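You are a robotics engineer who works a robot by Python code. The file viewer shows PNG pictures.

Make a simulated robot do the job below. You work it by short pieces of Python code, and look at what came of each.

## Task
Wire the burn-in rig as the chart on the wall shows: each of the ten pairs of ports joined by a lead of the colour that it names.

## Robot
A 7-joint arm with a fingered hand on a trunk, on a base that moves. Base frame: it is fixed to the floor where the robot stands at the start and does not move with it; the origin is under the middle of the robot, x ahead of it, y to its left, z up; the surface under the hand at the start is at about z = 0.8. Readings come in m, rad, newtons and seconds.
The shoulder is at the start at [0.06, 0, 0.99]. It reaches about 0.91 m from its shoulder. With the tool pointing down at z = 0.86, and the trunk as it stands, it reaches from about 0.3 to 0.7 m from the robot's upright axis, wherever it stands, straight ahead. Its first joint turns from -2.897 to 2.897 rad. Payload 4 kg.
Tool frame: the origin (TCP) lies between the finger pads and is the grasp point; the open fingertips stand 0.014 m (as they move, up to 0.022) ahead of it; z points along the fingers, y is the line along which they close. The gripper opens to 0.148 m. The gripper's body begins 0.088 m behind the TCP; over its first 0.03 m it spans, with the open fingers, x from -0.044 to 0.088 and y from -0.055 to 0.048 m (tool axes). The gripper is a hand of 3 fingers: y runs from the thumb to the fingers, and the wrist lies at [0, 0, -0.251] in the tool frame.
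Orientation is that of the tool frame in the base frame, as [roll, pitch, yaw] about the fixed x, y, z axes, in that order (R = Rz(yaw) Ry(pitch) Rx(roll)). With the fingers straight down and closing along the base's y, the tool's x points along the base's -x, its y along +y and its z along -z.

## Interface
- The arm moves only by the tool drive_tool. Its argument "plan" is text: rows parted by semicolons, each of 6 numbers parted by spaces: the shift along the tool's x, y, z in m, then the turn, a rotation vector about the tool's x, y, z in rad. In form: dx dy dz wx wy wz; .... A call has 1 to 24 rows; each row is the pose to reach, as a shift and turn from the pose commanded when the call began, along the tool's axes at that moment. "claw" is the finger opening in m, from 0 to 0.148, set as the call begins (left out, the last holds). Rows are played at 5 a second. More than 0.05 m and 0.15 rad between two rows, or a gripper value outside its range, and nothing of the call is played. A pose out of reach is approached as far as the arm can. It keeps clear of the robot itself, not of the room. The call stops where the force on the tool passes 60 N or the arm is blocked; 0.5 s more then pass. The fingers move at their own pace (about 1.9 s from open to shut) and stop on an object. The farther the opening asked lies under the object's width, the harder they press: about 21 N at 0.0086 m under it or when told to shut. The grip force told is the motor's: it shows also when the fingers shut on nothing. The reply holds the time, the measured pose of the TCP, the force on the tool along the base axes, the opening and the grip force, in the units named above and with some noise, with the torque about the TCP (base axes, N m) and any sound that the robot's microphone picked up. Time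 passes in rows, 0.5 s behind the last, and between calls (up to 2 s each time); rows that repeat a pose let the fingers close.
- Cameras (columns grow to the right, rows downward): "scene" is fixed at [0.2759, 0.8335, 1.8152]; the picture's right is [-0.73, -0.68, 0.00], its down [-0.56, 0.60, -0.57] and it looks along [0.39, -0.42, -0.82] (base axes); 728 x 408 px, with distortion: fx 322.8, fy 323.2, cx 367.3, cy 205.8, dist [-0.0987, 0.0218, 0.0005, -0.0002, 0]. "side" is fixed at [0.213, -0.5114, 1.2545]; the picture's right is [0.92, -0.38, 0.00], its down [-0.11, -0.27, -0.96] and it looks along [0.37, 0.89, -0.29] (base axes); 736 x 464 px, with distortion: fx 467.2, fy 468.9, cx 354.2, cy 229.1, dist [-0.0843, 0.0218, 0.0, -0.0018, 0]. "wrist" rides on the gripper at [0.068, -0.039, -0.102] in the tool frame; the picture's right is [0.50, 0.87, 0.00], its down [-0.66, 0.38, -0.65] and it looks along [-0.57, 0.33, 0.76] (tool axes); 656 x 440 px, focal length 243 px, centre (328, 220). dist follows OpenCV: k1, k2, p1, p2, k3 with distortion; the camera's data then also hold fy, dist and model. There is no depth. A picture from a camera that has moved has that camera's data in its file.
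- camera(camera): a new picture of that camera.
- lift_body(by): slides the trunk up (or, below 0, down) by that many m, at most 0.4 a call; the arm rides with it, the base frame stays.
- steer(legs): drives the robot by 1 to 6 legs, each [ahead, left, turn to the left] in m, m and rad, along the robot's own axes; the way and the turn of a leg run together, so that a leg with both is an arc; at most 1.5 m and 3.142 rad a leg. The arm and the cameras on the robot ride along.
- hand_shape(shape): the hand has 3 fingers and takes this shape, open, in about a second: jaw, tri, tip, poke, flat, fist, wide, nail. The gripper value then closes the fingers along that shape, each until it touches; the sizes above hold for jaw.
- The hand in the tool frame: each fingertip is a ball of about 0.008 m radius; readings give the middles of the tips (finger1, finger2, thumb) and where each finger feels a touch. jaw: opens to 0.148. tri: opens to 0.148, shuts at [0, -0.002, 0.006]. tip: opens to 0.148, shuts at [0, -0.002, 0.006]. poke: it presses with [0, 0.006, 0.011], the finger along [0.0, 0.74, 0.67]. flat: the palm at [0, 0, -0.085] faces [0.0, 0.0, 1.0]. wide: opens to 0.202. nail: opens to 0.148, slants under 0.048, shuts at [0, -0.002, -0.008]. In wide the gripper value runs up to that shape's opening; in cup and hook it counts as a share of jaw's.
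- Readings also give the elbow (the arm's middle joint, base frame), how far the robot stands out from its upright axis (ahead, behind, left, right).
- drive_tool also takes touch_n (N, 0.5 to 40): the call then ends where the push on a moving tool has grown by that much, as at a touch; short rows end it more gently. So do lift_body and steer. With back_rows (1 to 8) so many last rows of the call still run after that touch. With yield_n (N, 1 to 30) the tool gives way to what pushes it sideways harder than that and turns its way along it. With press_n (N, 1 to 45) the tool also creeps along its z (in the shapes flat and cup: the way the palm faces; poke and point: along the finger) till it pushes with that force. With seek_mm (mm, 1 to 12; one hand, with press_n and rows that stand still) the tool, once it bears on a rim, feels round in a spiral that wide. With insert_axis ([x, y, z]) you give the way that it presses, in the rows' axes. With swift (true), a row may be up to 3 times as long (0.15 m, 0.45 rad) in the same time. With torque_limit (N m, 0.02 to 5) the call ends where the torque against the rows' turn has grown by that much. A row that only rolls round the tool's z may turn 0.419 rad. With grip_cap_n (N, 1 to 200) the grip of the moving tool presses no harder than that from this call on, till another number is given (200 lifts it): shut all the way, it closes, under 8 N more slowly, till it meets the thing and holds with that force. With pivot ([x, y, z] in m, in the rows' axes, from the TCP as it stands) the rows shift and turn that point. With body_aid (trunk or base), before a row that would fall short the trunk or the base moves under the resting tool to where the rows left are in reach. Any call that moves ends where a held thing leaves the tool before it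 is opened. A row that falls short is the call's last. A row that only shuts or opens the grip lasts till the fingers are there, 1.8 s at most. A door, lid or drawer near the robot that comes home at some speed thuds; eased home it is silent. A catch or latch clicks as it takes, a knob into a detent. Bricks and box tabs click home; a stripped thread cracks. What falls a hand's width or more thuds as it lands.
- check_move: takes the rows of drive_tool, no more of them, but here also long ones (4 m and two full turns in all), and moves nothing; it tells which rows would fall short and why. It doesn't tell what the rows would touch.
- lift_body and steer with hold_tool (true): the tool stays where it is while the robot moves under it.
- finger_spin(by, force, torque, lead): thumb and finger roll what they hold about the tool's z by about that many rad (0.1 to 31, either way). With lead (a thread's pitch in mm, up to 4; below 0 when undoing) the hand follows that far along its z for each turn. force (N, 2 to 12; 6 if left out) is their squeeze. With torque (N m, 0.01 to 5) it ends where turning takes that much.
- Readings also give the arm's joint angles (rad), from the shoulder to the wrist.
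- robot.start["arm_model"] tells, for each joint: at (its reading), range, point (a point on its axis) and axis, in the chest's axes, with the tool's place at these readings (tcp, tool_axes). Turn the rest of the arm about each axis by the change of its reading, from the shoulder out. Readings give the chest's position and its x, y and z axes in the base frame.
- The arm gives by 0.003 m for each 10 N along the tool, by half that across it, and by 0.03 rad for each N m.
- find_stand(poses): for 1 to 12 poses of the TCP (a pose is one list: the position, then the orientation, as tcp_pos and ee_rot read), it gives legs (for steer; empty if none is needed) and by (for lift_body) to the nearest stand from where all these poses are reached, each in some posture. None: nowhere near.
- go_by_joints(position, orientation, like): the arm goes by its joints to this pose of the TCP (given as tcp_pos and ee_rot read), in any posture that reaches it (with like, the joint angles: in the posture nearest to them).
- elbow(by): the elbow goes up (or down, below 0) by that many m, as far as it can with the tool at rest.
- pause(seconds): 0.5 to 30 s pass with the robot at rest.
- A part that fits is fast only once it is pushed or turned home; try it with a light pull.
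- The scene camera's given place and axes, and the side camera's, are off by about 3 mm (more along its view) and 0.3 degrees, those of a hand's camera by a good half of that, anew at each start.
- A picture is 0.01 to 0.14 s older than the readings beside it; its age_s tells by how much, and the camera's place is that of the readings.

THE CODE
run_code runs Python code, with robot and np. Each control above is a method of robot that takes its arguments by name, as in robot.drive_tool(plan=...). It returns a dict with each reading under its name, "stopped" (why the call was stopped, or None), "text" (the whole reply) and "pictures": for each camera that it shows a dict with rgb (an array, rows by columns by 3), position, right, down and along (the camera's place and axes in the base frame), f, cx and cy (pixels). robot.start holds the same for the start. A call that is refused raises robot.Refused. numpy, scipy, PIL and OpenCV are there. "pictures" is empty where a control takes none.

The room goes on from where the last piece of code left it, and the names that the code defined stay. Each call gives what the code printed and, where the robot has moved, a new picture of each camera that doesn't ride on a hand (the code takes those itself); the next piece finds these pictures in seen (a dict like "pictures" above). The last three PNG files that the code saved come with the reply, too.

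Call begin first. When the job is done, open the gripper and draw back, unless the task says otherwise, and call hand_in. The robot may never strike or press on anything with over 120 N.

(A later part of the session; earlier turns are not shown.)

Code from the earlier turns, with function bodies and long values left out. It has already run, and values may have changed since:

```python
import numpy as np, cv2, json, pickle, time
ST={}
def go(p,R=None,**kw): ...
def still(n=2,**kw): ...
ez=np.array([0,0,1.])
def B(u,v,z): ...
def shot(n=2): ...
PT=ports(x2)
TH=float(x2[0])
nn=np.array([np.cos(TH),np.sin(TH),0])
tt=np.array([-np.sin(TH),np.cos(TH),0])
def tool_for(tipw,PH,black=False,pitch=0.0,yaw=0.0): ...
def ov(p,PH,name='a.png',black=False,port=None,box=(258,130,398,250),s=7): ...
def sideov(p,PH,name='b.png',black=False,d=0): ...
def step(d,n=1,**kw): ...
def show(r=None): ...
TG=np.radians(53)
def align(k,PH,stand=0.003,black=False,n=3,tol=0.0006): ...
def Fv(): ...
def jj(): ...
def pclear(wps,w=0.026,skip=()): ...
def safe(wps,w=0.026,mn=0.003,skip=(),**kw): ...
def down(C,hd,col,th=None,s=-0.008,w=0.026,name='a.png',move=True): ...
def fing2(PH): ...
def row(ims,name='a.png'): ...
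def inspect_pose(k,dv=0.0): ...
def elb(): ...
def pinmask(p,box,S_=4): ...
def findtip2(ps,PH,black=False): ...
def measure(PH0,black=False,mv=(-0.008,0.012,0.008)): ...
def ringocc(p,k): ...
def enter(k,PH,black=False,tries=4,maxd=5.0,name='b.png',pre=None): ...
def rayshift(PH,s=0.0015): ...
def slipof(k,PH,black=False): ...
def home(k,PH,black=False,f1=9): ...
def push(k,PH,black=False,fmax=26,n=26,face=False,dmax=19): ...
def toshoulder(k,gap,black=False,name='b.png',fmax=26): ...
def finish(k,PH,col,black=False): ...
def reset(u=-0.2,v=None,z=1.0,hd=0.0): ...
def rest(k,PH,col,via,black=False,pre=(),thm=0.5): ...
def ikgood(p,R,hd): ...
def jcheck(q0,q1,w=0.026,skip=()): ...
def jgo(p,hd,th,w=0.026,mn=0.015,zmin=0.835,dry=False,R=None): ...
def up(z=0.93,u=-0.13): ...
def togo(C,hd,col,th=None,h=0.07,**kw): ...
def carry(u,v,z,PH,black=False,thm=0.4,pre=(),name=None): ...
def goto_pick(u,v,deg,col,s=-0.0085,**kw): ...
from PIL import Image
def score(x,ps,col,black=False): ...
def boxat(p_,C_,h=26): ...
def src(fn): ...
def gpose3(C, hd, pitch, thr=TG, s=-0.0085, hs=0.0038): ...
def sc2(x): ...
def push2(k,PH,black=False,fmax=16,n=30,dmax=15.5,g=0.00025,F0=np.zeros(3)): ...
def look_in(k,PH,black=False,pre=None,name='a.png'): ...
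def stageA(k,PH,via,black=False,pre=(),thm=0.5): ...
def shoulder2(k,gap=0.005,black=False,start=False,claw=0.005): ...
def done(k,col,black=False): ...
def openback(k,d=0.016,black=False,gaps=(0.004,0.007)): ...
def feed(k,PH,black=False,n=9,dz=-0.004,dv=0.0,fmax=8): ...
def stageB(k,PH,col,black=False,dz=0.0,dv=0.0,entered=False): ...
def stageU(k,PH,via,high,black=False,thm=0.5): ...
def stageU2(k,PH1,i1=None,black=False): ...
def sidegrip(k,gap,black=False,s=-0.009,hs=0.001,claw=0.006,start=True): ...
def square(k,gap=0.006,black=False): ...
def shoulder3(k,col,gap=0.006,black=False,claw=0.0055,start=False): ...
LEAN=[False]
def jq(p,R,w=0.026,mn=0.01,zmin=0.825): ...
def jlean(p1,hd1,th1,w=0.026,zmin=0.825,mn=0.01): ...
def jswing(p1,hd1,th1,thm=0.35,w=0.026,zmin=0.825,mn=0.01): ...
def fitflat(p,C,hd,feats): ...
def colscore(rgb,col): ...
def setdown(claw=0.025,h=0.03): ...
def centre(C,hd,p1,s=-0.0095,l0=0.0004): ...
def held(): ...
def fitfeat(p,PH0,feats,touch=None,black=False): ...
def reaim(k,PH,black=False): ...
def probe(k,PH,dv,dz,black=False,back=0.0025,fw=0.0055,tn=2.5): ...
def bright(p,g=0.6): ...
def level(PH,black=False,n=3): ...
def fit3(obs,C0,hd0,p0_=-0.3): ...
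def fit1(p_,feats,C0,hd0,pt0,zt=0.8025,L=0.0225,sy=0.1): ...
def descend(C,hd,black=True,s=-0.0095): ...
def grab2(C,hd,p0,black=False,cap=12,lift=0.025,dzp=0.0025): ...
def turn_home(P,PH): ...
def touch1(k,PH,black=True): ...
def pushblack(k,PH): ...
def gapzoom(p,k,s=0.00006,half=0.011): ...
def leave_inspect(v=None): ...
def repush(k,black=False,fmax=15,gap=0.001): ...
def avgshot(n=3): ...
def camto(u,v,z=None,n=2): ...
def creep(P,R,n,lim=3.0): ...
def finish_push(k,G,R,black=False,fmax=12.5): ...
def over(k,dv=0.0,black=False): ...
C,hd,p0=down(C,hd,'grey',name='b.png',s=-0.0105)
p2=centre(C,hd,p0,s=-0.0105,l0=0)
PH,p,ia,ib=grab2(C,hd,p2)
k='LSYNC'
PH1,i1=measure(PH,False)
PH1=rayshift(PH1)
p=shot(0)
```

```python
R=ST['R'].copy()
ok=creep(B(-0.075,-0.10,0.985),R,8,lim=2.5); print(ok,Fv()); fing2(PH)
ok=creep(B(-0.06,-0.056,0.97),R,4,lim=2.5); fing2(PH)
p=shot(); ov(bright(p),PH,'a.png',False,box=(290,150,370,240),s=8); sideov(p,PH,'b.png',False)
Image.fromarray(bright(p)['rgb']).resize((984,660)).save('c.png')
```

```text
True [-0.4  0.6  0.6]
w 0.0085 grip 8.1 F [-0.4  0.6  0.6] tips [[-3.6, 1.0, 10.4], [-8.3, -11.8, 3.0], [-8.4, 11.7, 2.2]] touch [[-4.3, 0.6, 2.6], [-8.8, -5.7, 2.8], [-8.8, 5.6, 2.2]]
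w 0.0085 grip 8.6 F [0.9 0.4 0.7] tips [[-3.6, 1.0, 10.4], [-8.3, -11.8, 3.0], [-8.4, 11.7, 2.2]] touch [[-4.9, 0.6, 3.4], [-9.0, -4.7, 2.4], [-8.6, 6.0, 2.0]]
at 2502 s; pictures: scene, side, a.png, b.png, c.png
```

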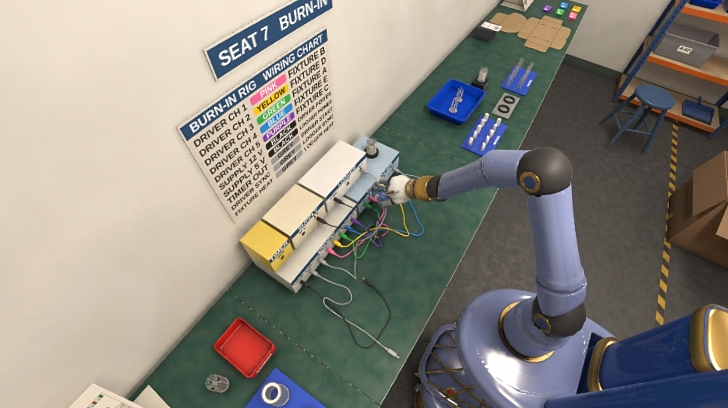

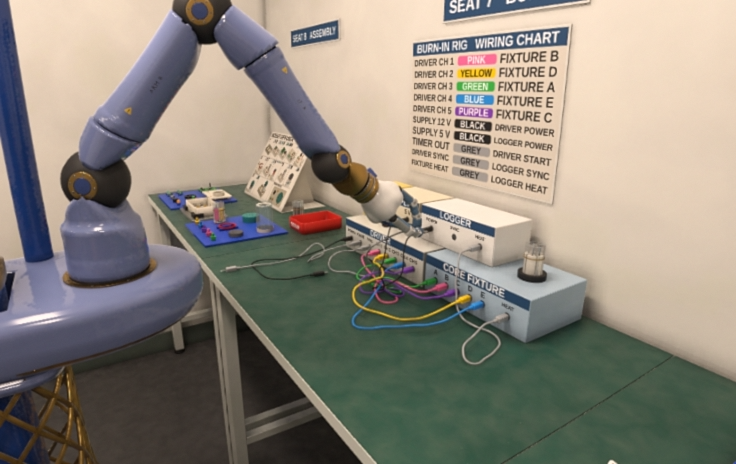

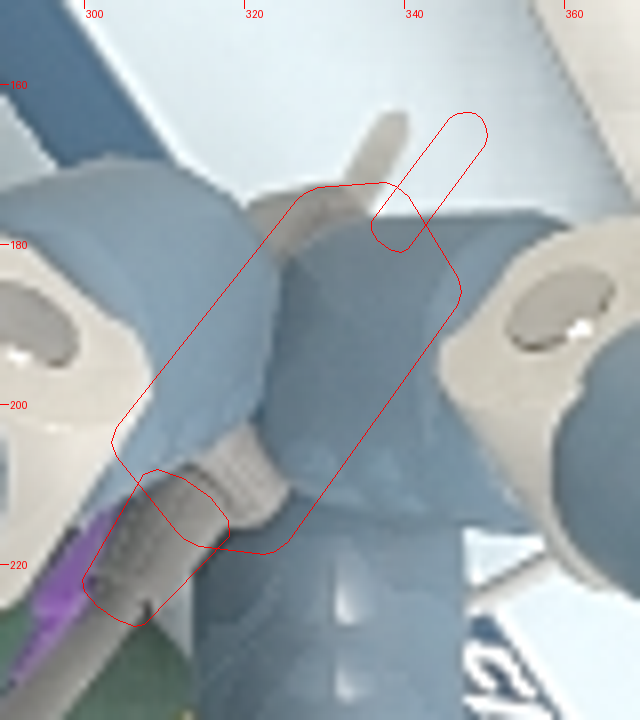

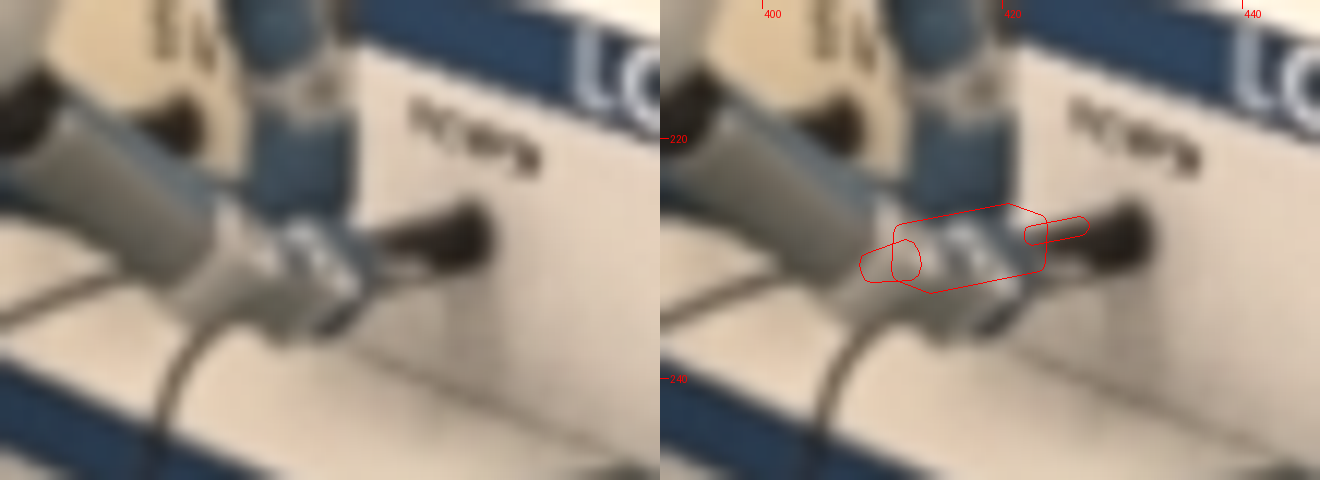

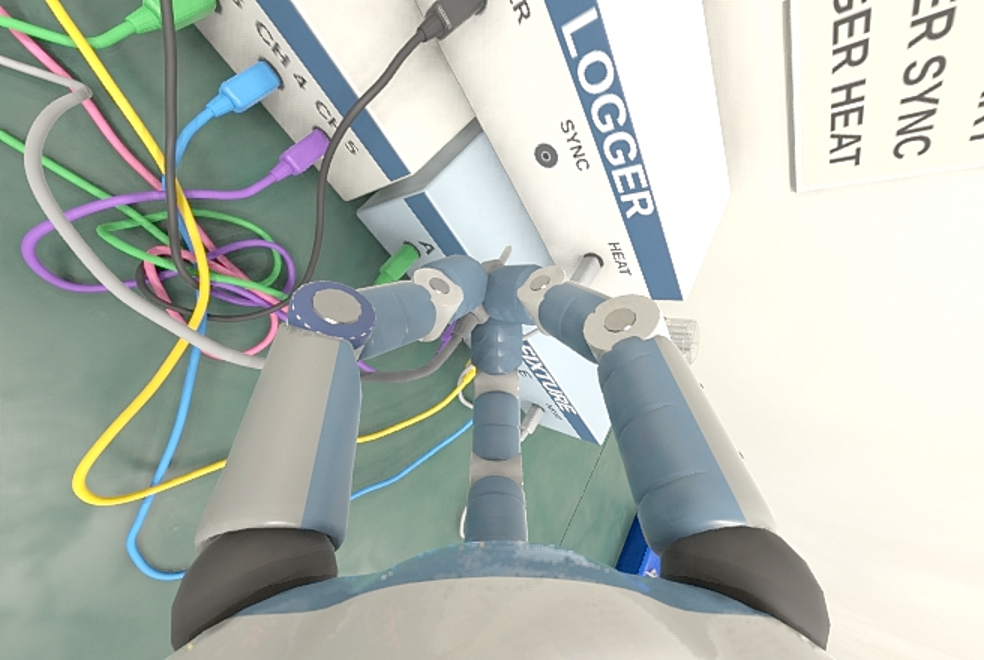

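```python
PH1=fitfeat(p,PH,[(0.026,(339.2,165.1)),(-0.014,(314.3,210.5)),(-0.023,(304.8,223.3))])
ov(bright(p),PH1,'a.png',False,box=(290,150,370,240),s=8); sideov(p,PH1,'b.png',False); fing2(PH1)
G,R=tool_for(PT[k]-0.004*nn,PH1,False)
print(pclear([(G-0.03*nn+0.01*ez,R),(G+0.017*nn,R)],0.014,()))
```

```text
d [ 0.9  0.4 -2.9] [ 0.8 -9.5] res [ 0.4  0.  -1.6  0.4  1.4 -0.2  0.5 -0.7  0.2  0.1 -0.7] axis yaw,pitch [ 0.5 -9.3] tip [-0.0223 -0.0558  0.9542]
w 0.0085 grip 8.5 F [ 0.1 -0.2 -0.2] tips [[-6.7, 0.6, 12.3], [-10.3, -12.1, 4.3], [-9.9, 11.4, 3.4]] touch [[-7.1, 0.8, 5.4], [-9.6, -5.9, 4.0], [-10.2, 5.0, 3.3]]
(0.0044, 'upper', 0)
at 2502 s; pictures: a.png, b.png
```

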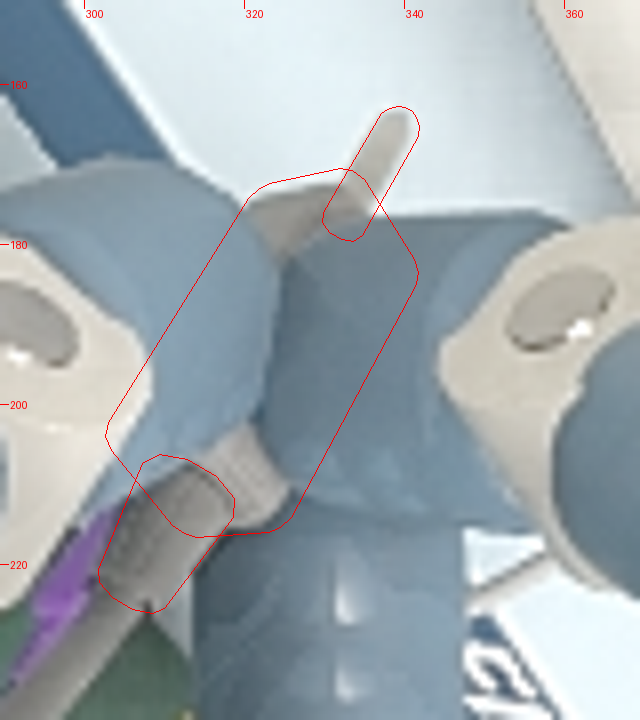

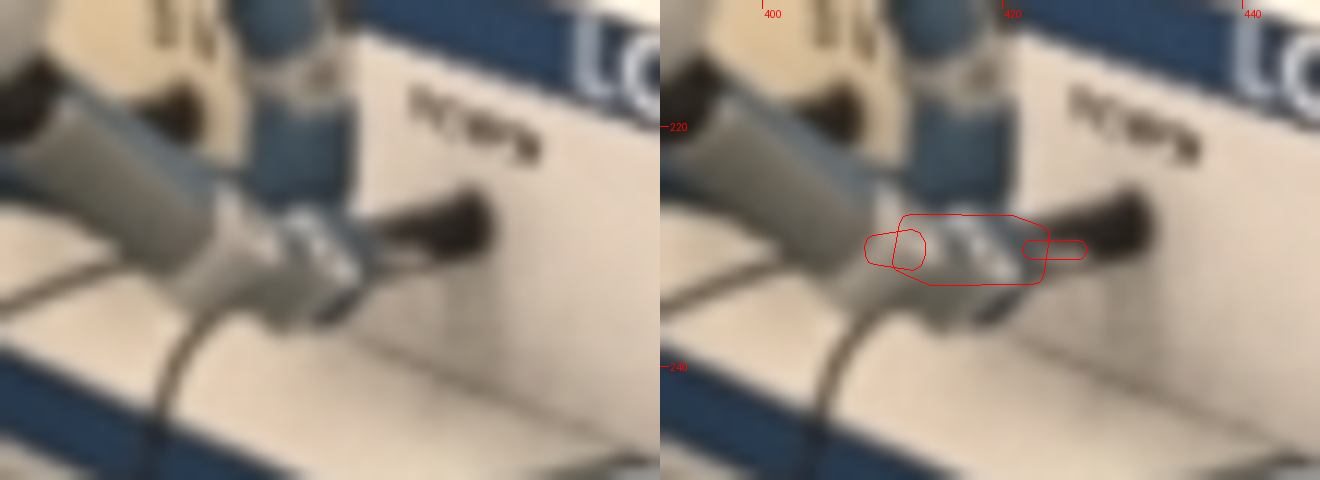

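```python
safe([(G-0.035*nn+0.015*ez,R),(G-0.012*nn,R)],w=0.014,step=0.008,astep=0.05,mn=0.0)
go(G-0.002*nn,R,step=0.005,quiet=True); align(k,PH1,0.004,False,n=3); show(); jj()
p=look_in(k,PH1,False)
```

```text
port seen off [-0.   0.3  0.2] tip err [-4.2  1.9  0.3]
port seen off [-0.   0.7 -0.1] tip err [-0.3 -1.4 -0.5]
port seen off [-0.  -1.1  0.3] tip err [0.2 0.2 0.6]
t 2507.6 uvz [ 0.0179 -0.0554  0.9378] F [0.2 0.2 0.3] w 0.0085 grip 8.5 stop  {} touch [1, 1, 1]
q [0.375, 0.801, 0.038, 1.805, -0.532, -0.59, 1.326] elbow [-0.39  0.    1.31]
w 0.0085 grip 8.1 F [ 0.2  0.3 -0.1] tips [[-6.7, 0.6, 12.3], [-10.3, -12.1, 4.3], [-9.9, 11.4, 3.4]] touch [[-6.8, 0.1, 5.0], [-9.9, -4.7, 3.5], [-9.4, 5.2, 3.6]]
at 2508 s; pictures: scene, side, a.png
```

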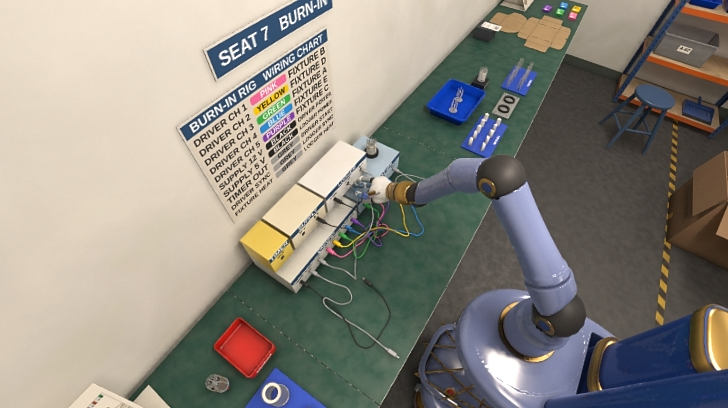

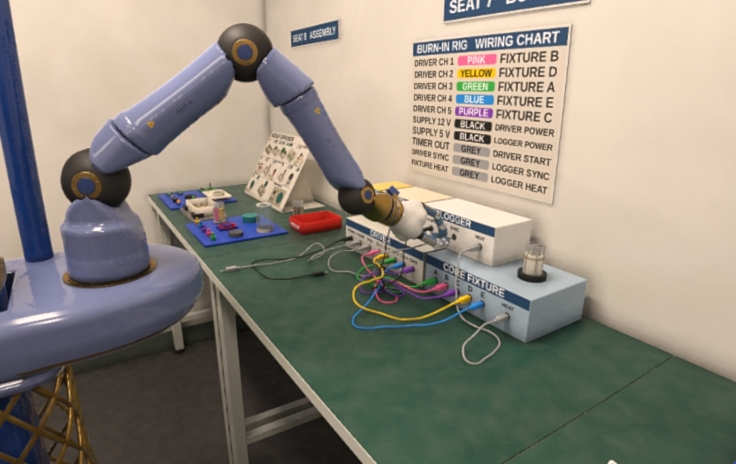

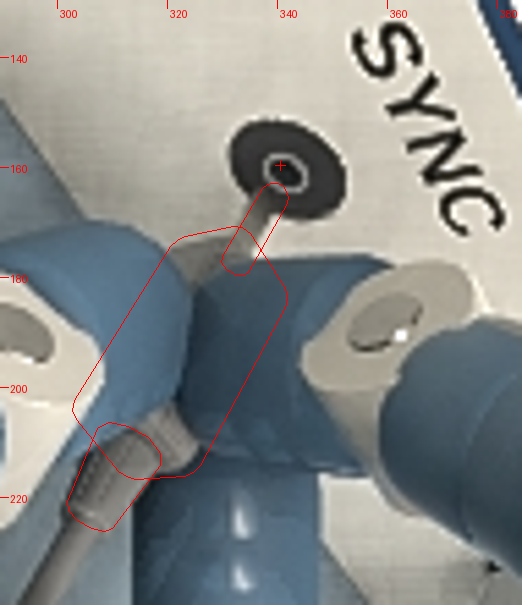

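```python
res=stageB(k,PH1,'grey'); print(res)
```

```text
depth 2.6 [-0.3  0.3 -0.2] miss v,z [1.1 2.3] ring 0.05
entered True ring 0.06
force 3.8:-2,0.2,-0.9 | 4.6:-3,-1.8,0.1 | 3.8:-5,0.1,0.8 | 6.6:-3,1.2,1.2 | 5.9:-4,-0.1,0.5 | 8.8:-7,0.4,0.7 | 9.0:-8,0.4,0.0 | 9.9:-9,1.1,1.2 | 10.0:-10,0.3,0.9 | 10.1:-10,-0.1,0.7 | 10.0:-12,0.3,1.0 | 10.4:-12,1.6,0.1 | 10.4:-13,0.8,0.2 w 0.0096
w 0.0096 grip 11.7 F [-13.2   0.8   0.2] tips [[-8.1, 1.1, 11.7], [-10.6, -11.5, 4.1], [-9.6, 10.6, 3.9]] touch [[-7.8, 1.9, 5.4], [-10.2, -6.6, 3.3], [-8.8, 6.2, 4.7]]
force
at 2518 s; pictures: scene, side, c.png, b.png
```

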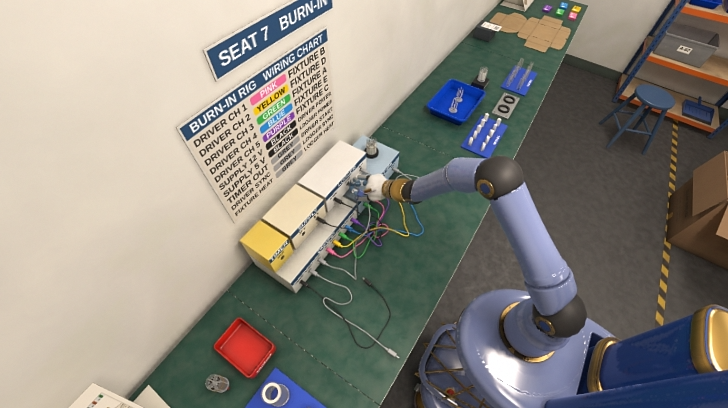

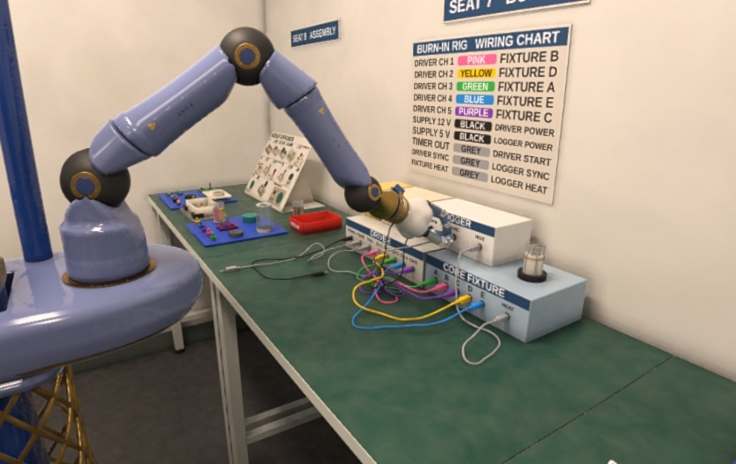

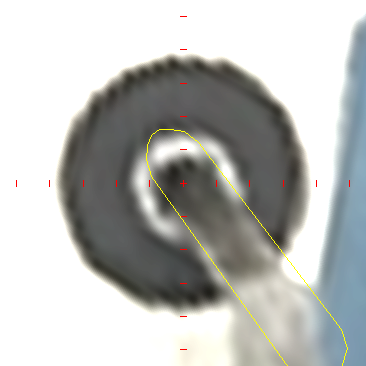

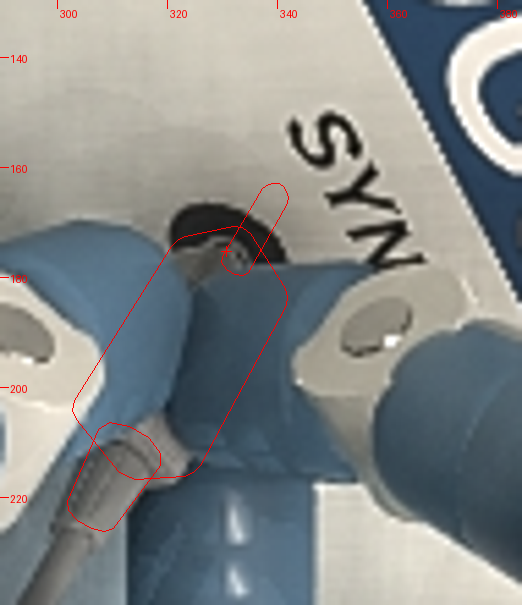

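```python
p=openback(k,0.012,gaps=(0.003,0.005,0.007))
```

```text
t 2521.9 uvz [ 0.0215 -0.0536  0.9382] F [-0.  -0.2 -0.7] w 0.0225 grip 0.0 stop  {} touch []
at 2522 s; pictures: scene, side, a.png
```

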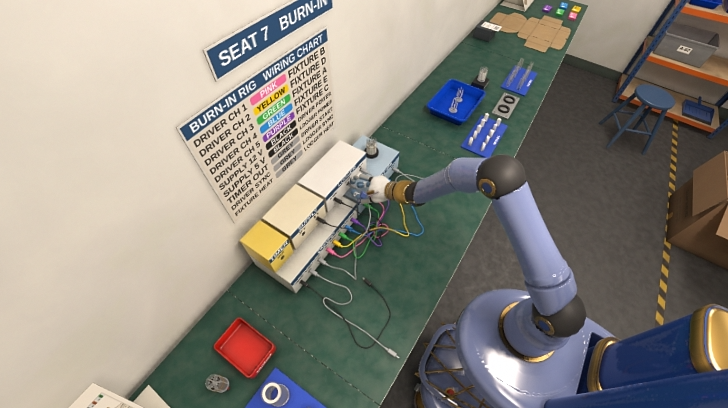

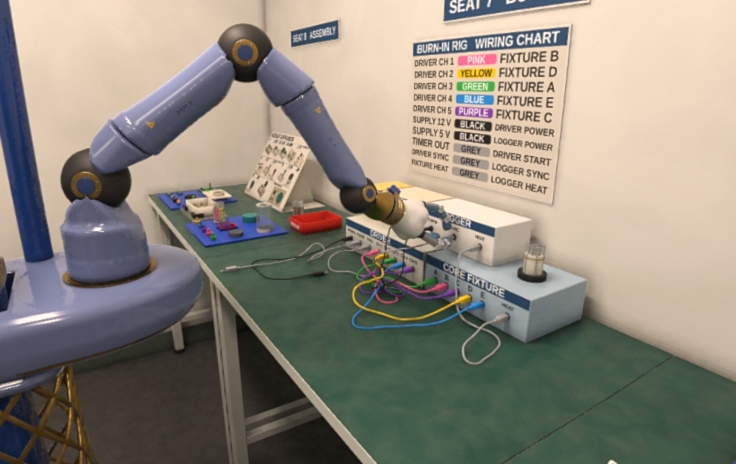

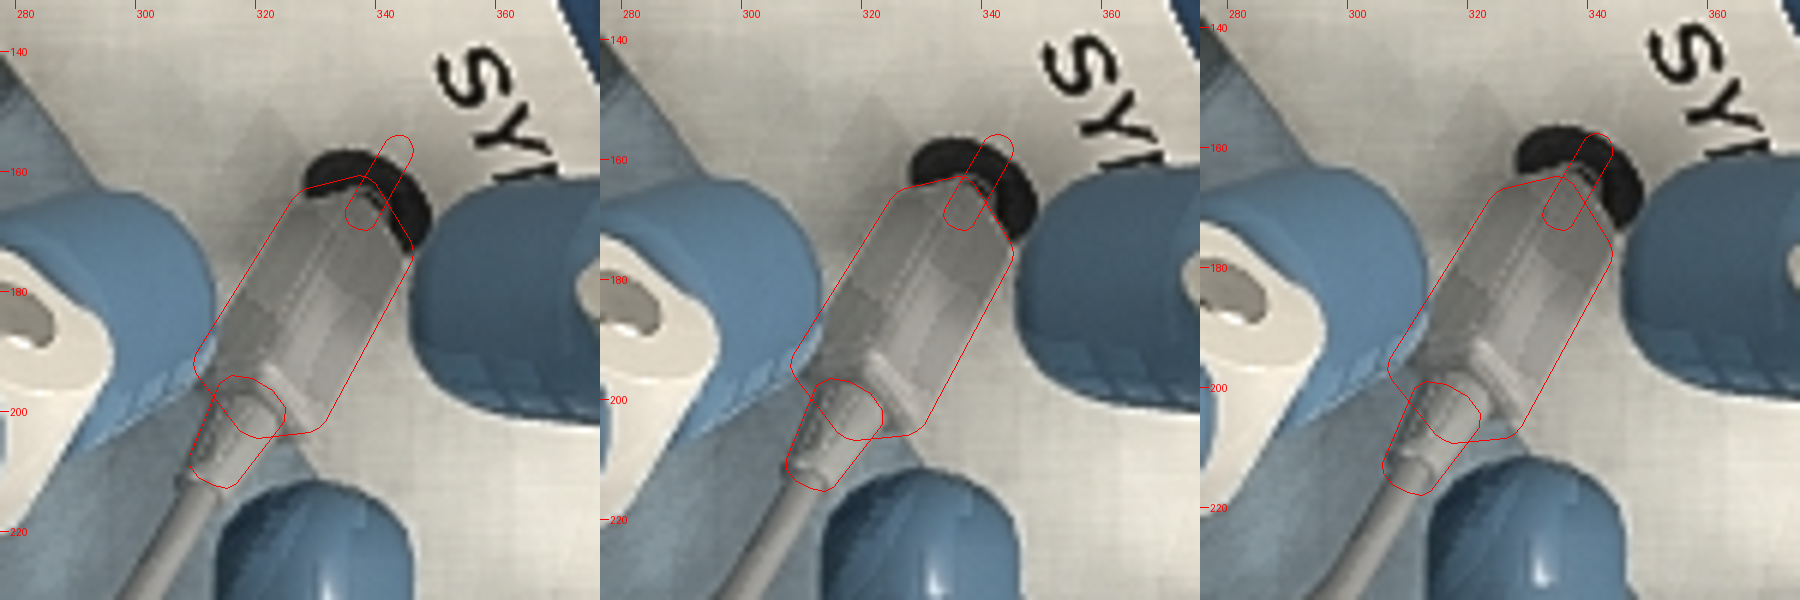

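```python
def shoulder4(k,col,gap=0.004,black=False,claw=0.0055):
    PHn,i1=sidegrip(k,gap,black,s=-0.019,hs=-0.0035,claw=claw,start=False)
    res=push2(k,PHn,black,fmax=22,dmax=(16 if black else 19))
    if res=='snap': push2(k,PHn,black,fmax=13,dmax=(16 if black else 19),n=7)
    fing2(PHn)
    p=shot(0); row([i1,ov(p,PHn,None,black,k,box=(268,140,388,250),s=4.5)],'b.png')
    if res=='snap': done(k,col,black)
    return res
still(1,grip_cap_n=200); square(k,0.004); res=shoulder4(k,'grey',gap=0.004); print(res)
```

```text
t 2525.8 uvz [ 0.0249 -0.056   0.9307] F [ 0.3  0.1 -0.4] w 0.0231 grip 0.0 stop  {} touch []
w 0.0145 grip 4.9 F [-1.1 -0.   0.7] tips [[-8.4, -0.4, 13.4], [-19.4, -11.1, -1.3], [-19.0, 10.2, -2.5]] touch [[-3.6, 0.6, 5.8], [-15.3, -6.0, -0.6], [-15.2, 5.7, -1.4]]
snap 10.2:-4,0.3,1.2 | 10.3:-6,0.2,0.5 | 9.9:-8,0.1,0.9 | 11.5:-11,1.2,1.4 | 11.6:-12,-0.5,1.2 | 11.6:-11,0.1,0.1 | 13.2:-8,0.2,-0.1 | 14.2:-10,0.6,-0.1 [snap] w 0.015
force 14.9:-8,-0.1,0.3 | 15.1:-10,1.1,-0.1 | 15.5:-13,0.2,-0.9 | 16.1:-16,0.4,0.4 w 0.0152
w 0.0152 grip 5.2 F [-15.5   0.4   0.4] tips [[-9.8, -0.2, 11.8], [-20.2, -10.8, -2.7], [-19.2, 10.5, -2.0]] touch [[-5.6, 2.9, 4.8], [-17.2, -5.9, -2.9], [-16.6, 5.2, -2.7]]
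t 2536.7 uvz [ 0.0212 -0.0565  0.9315] F [ 0.4 -0.1  0.1] w 0.0219 grip 0.0 stop  {} touch []
t 2537.9 uvz [ 0.0121 -0.0564  0.9545] F [-0.5 -0.5 -0.3] w 0.0235 grip 0.0 stop  {} touch []
snap
at 2539 s; pictures: scene, side, b.png, a.png
```

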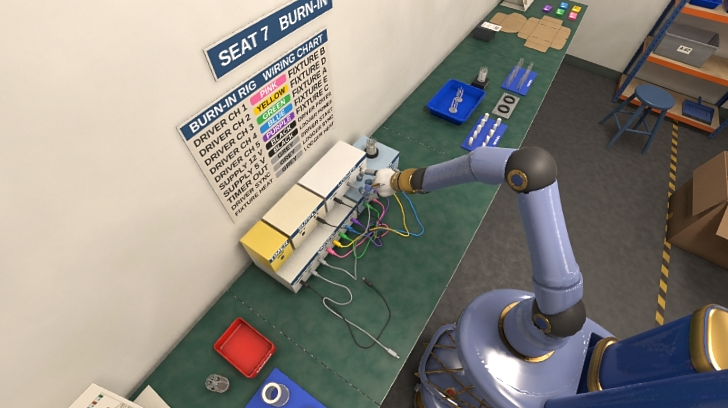

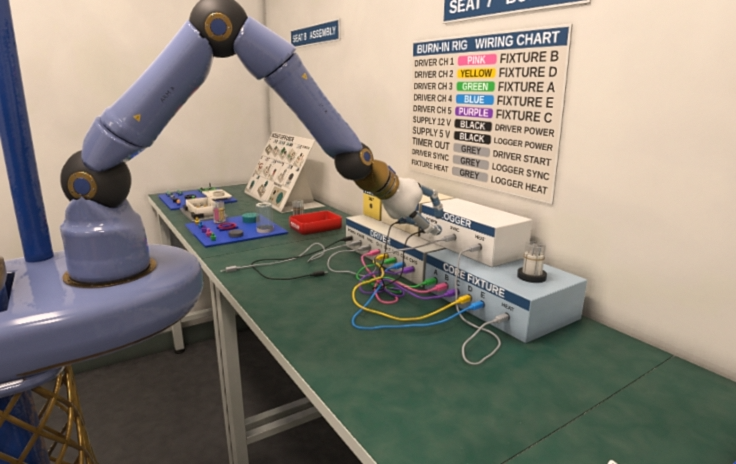

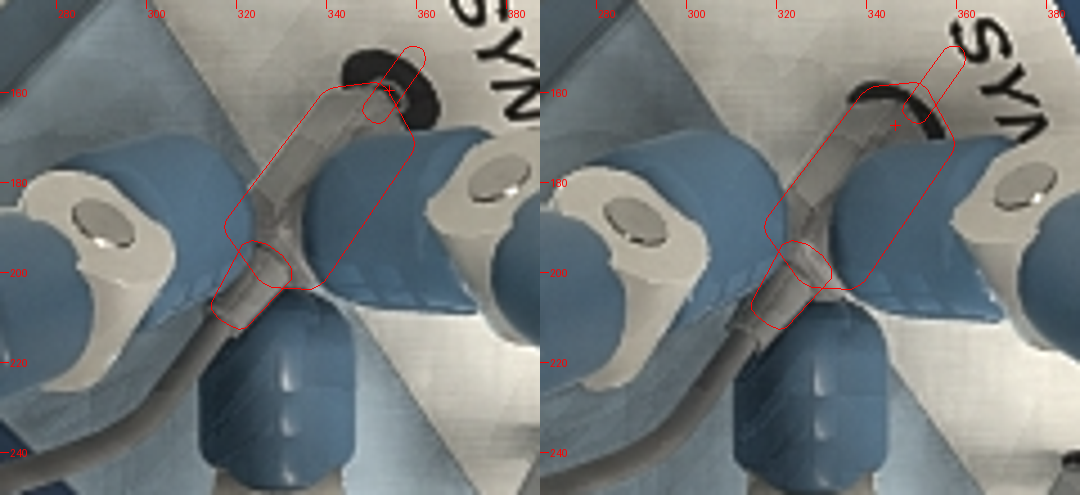

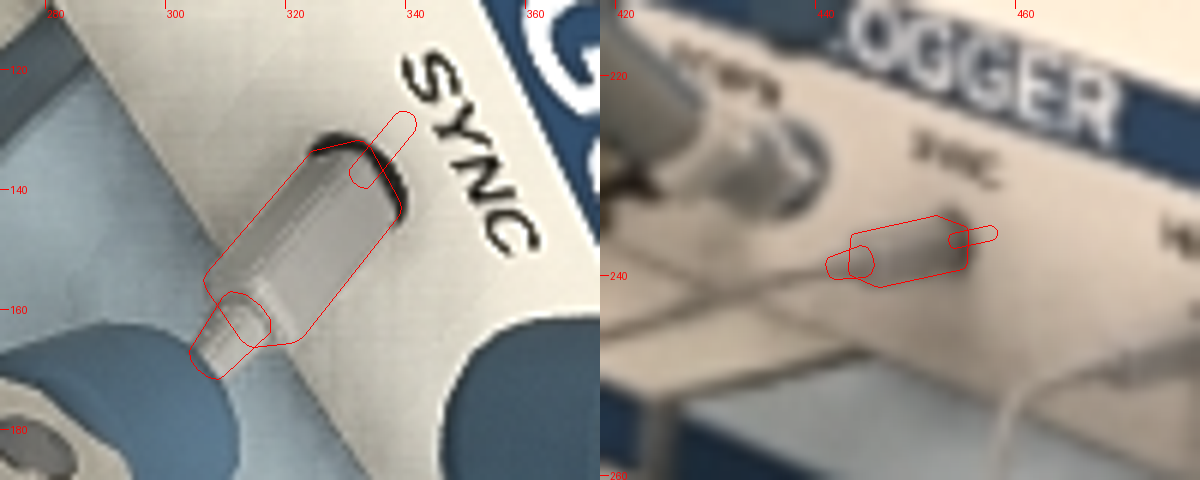

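```python
P_,R=inspect_pose('LSYNC',0.02); P_=P_+0.01*ez
wps=[(B(-0.06,-0.04,1.01),ST['R']),(P_+0.03*ez-0.03*nn,R),(P_,R)]
print(pclear(wps,0.023,()))
safe(wps,w=0.023,mn=0.004); jj()
pa=camto(0.058,-0.03)
row([gapzoom(pa,kk,s=0.00007) for kk in ('5V','LPOW','LSYNC','LHEAT')],'a.png')
Image.fromarray(bright(pa)['rgb']).resize((1312,880)).save('c.png')
```

```text
(0.0338, 'upper', 3)
q [0.424, 0.958, 0.442, 0.93, -0.356, 1.115, 2.037] elbow [-0.36 -0.    1.27]
cam [ 0.0565 -0.028   1.0953] [-0.1  0.  -0.1]
at 2545 s; pictures: scene, side, a.png, c.png
```

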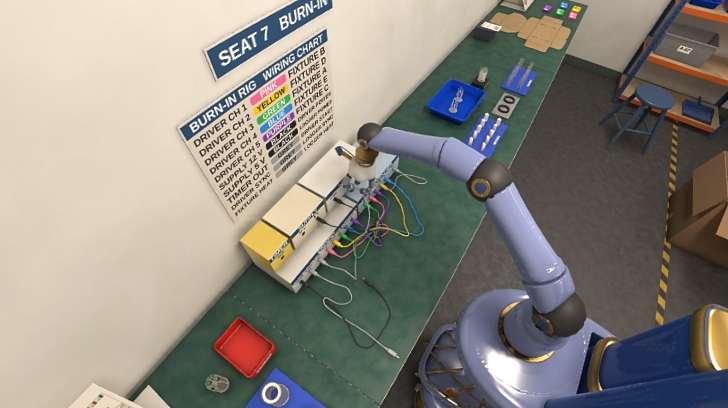

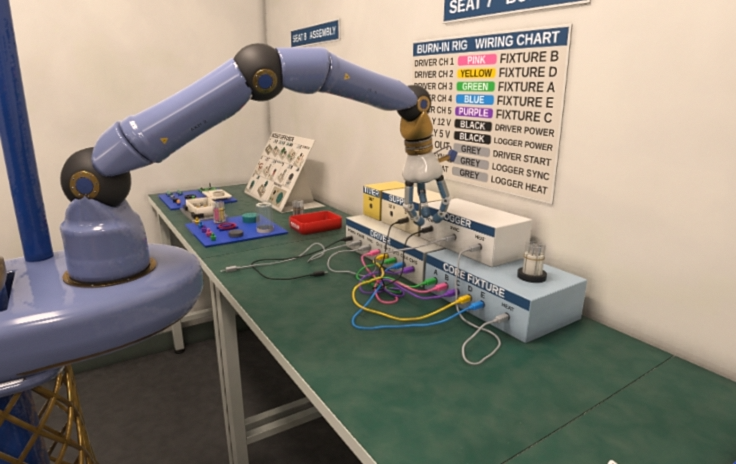

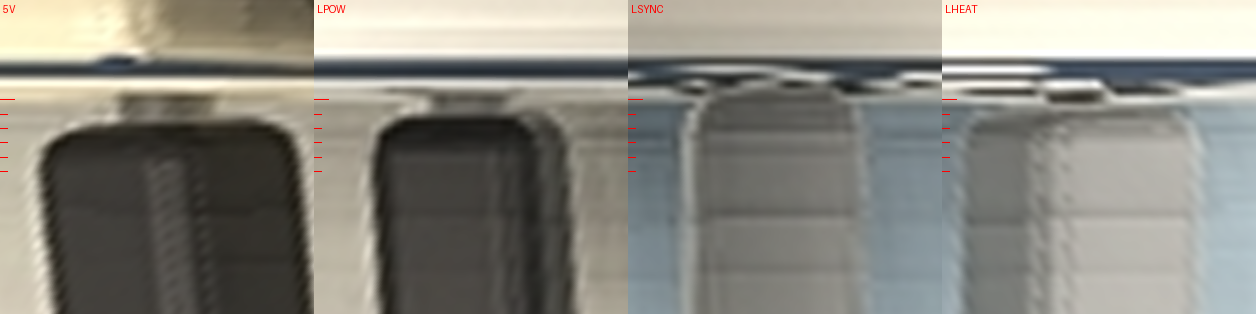

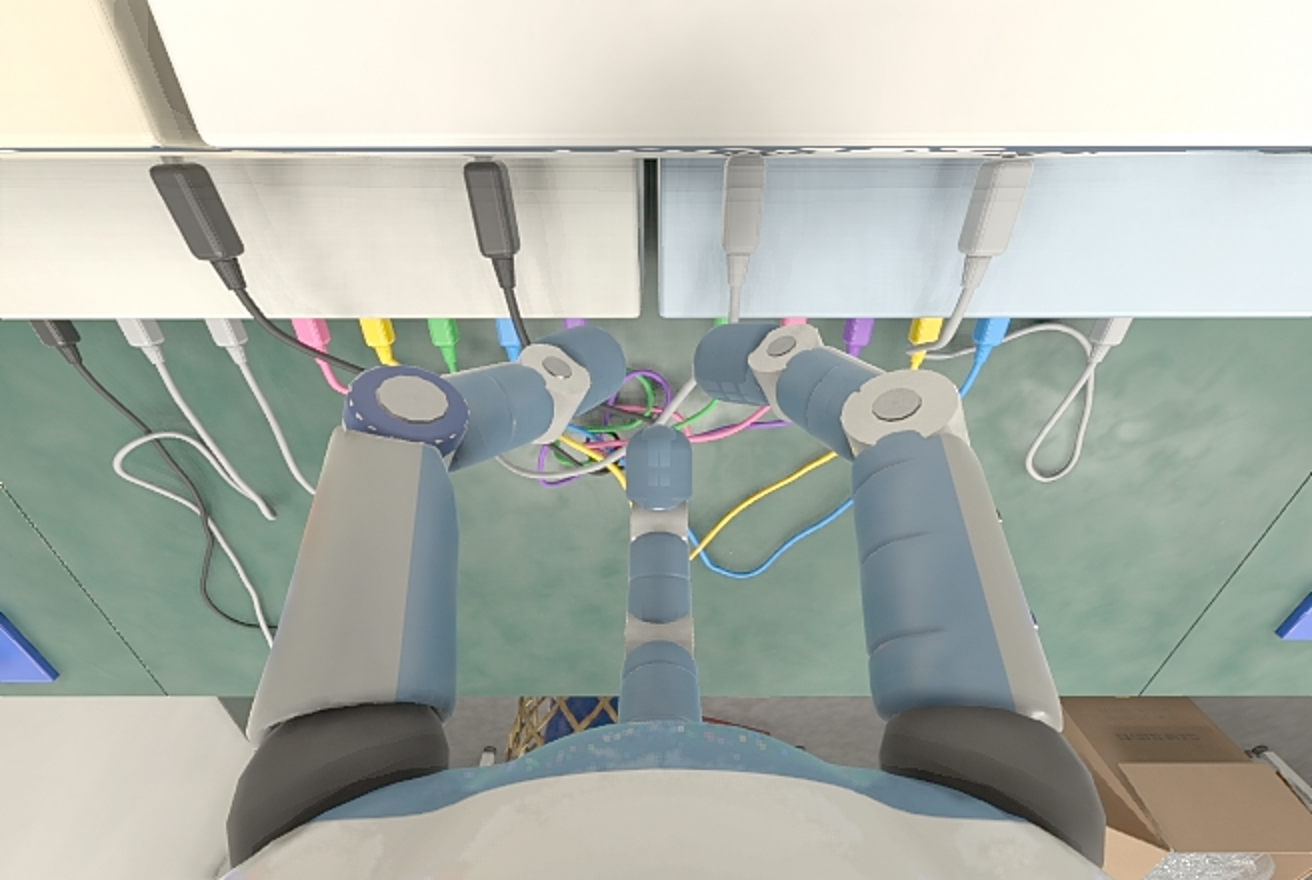

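```python
def leave_upper(v):
    safe([(ST['p']+0.025*ez-0.04*nn,ST['R'])],w=0.023,mn=0.004)
    jswing(B(-0.08,v,1.0),TH,TG); jj()
leave_upper(-0.10)
G,R=over('LHEAT'); finish_push('LHEAT',G,R,fmax=13)
```

```text
q [0.565, 0.48, 0.065, 2.011, -1.101, -0.419, 1.765] elbow [-0.48  0.    1.39]
t 2555.3 uvz [ 0.0233 -0.1362  0.951 ] F [ 0.1  0.3 -0.4] w 0.0204 grip 0.0 stop  {} touch []
True [ 0.2 -0.1 -0.3]
t 2560.0 uvz [ 0.026  -0.1357  0.9328] F [-0.3  0.   0.3] w 0.0204 grip 0.0 stop  {} touch []
w 0.0086 grip 5.4 F [-1.5  0.1  0.9] tips [[-8.9, 0.4, 11.9], [-19.4, -9.2, -1.0], [-18.3, 11.3, -1.3]] touch [[-4.5, 3.9, 5.0], [-15.4, -5.5, -1.6], [-15.3, 6.8, -0.7]]
force 12.1:-4,1.6,-0.1 | 12.3:-5,0.2,-0.2 | 12.7:-9,1.2,2.6 | 12.7:-9,0.2,1.2 | 14.0:-9,1.4,0.8 | 14.4:-10,0.3,0.6 | 14.2:-12,1.3,0.9 | 14.5:-13,0.2,0.5 w 0.0092
w 0.0092 grip 4.9 F [-13.3   0.1   0.3] tips [[-11.2, 1.0, 12.1], [-19.5, -9.8, -1.4], [-18.3, 11.3, -1.3]] touch [[-6.2, 3.2, 4.6], [-17.0, -5.7, -1.8], [-16.0, 7.1, -1.3]]
t 2570.4 uvz [ 0.0226 -0.136   0.9333] F [ 0.5 -0.5  0.9] w 0.024 grip 0.0 stop  {} touch []
t 2571.6 uvz [ 0.0115 -0.1367  0.957 ] F [-0.4 -0.1  0. ] w 0.024 grip 0.0 stop  {} touch []
t 2572.5 uvz [-0.0081 -0.1354  0.977 ] F [-0.4 -0.2  0.4] w 0.024 grip 0.1 stop  {} touch []
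at 2573 s; pictures: scene, side, b.png, a.png
```

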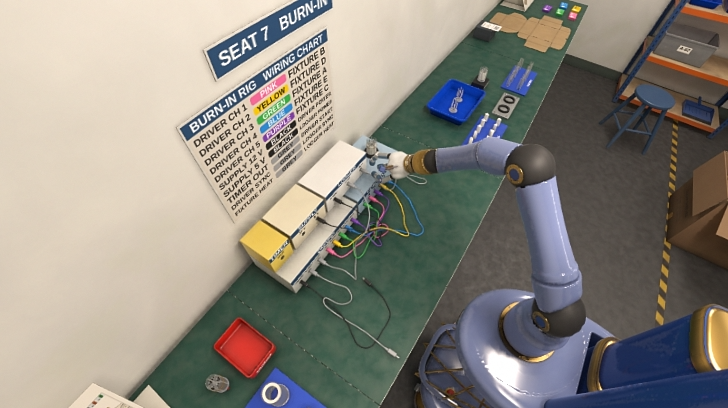

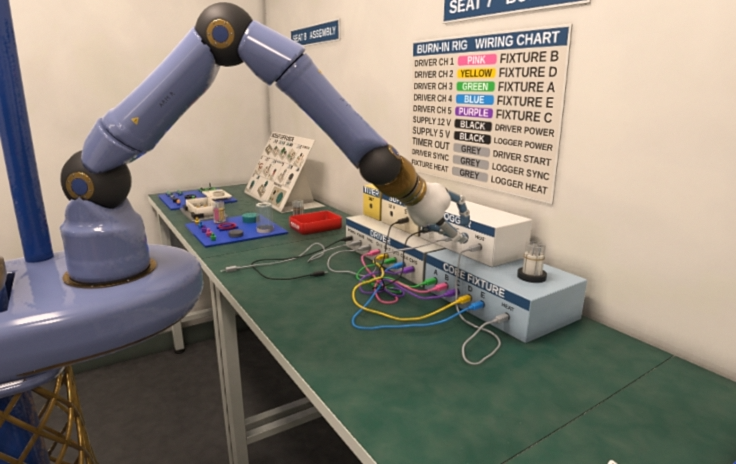

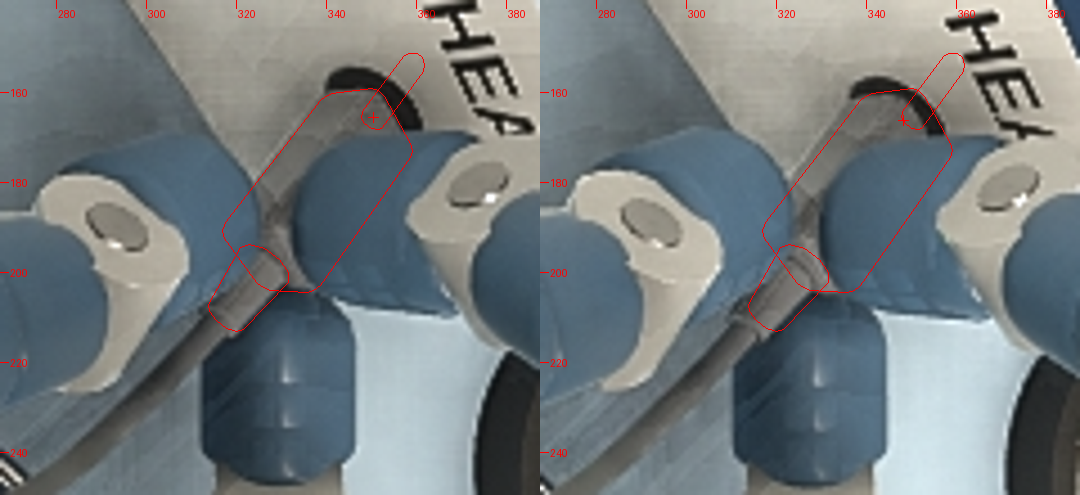

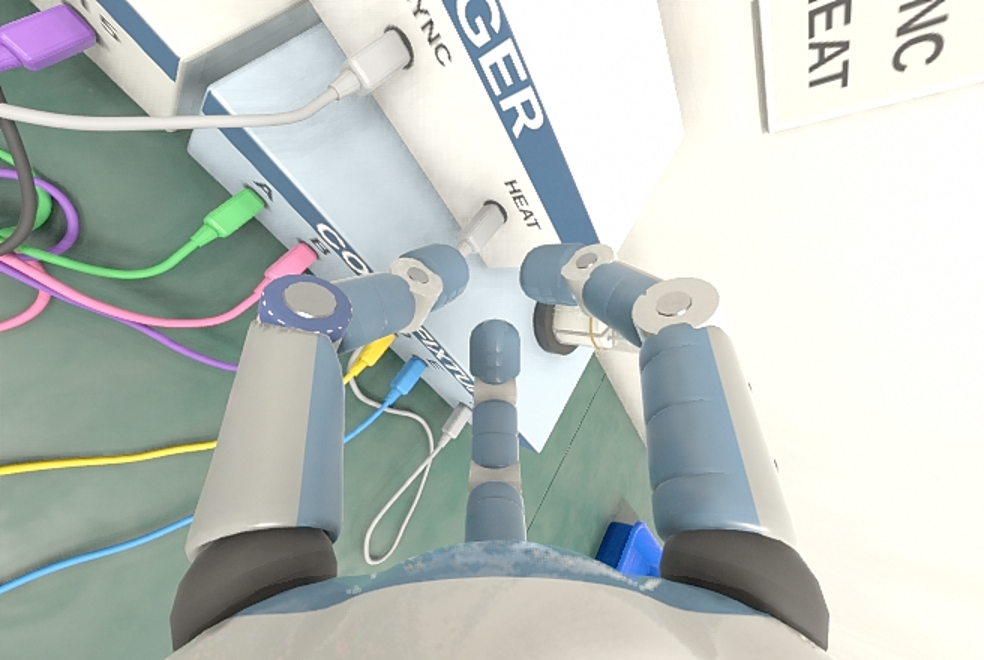

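```python
safe([(B(-0.02,-0.13,0.99),R),(B(-0.02,0.024,0.99),R)],w=0.023)
G,R=over('LPOW'); finish_push('LPOW',G,R,black=True,fmax=13.5); i0=Image.open('b.png').copy()
safe([(B(-0.02,0.03,0.99),R),(B(-0.02,0.119,0.99),R)],w=0.023)
G,R=over('5V'); finish_push('5V',G,R,black=True,fmax=13.5); i0.save('c.png')
```

```text
t 2579.3 uvz [0.0214 0.0248 0.9522] F [0.5 0.3 0.5] w 0.02 grip 0.2 stop  {} touch []
True [0.2 0.1 0. ]
t 2584.0 uvz [0.026  0.0229 0.9333] F [ 0.6 -0.3 -0.2] w 0.02 grip 0.1 stop  {} touch []
w 0.01 grip 5.1 F [-1.2  0.5 -0.2] tips [[-10.6, -1.4, 13.8], [-18.4, -11.1, 0.5], [-18.7, 8.9, -0.5]] touch [[-5.2, -5.1, 6.5], [-15.8, -6.7, 0.2], [-13.5, 4.9, -0.5]]
force 9.6:-4,0.1,0.6 | 10.2:-7,0.3,0.1 | 10.3:-8,-1.6,0.3 | 11.1:-9,0.9,0.2 | 11.6:-10,0.1,0.9 | 12.1:-11,0.8,-0.9 | 12.5:-12,0.7,0.2 | 13.4:-14,0.3,1.0 w 0.0111
w 0.0111 grip 4.6 F [-14.3   0.4   1. ] tips [[-10.1, -0.9, 12.0], [-20.5, -12.4, -1.4], [-18.7, 8.9, -0.5]] touch [[-6.8, -3.4, 6.0], [-16.7, -8.4, -1.0], [-17.5, 3.3, -0.3]]
t 2593.7 uvz [0.0243 0.0244 0.9345] F [-0.5  0.3 -0.5] w 0.0211 grip 0.1 stop  {} touch []
t 2594.7 uvz [0.0132 0.0241 0.9585] F [-0.1 -0.2 -0.1] w 0.0211 grip 0.0 stop  {} touch []
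t 2595.6 uvz [-0.0058  0.0249  0.9764] F [-0.2 -0.3 -0.6] w 0.0211 grip 0.0 stop  {} touch []
t 2601.9 uvz [0.0235 0.1202 0.951 ] F [-0.4 -0.3  0.5] w 0.02 grip 0.0 stop  {} touch []
True [ 0.1 -0.  -0.2]
t 2607.0 uvz [0.025  0.1175 0.9349] F [-0.4  0.9  0.1] w 0.02 grip 0.0 stop  {} touch []
w 0.0102 grip 4.8 F [-1.   0.2 -0.1] tips [[-13.9, -0.1, 13.9], [-19.7, -10.5, 2.3], [-19.9, 8.4, 1.9]] touch [[-10.4, -3.0, 5.9], [-17.6, -4.8, 1.5], [-14.9, 5.1, 1.5]]
force 9.6:-2,0.5,0.1 | 9.8:-8,0.8,1.4 | 9.7:-9,0.3,0.5 | 9.9:-8,0.7,1.2 | 10.8:-10,0.2,1.9 | 10.8:-8,-0.2,0.9 | 11.4:-9,-0.1,1.1 | 11.0:-9,1.0,0.1 | 11.4:-12,-0.7,0.9 | 11.3:-12,0.3,1.0 | 12.9:-14,1.8,-0.4 w 0.0108
w 0.0108 grip 5.2 F [-14.    1.8  -0.5] tips [[-15.1, 1.5, 13.0], [-20.6, -9.8, -0.0], [-19.6, 9.9, 1.2]] touch [[-10.1, 4.7, 4.9], [-16.5, -6.2, -0.6], [-16.5, 5.0, 1.6]]
t 2618.2 uvz [0.0218 0.119  0.936 ] F [-0.   0.6 -1. ] w 0.0222 grip 0.1 stop  {} touch []
t 2619.5 uvz [0.0111 0.1192 0.9576] F [-0.4  0.8  0.1] w 0.0222 grip 0.0 stop  {} touch []
t 2620.4 uvz [-0.0088  0.1195  0.9783] F [-0.1 -0.2 -0.9] w 0.0222 grip 0.1 stop  {} touch []
at 2621 s; pictures: scene, side, b.png, a.png, c.png
```

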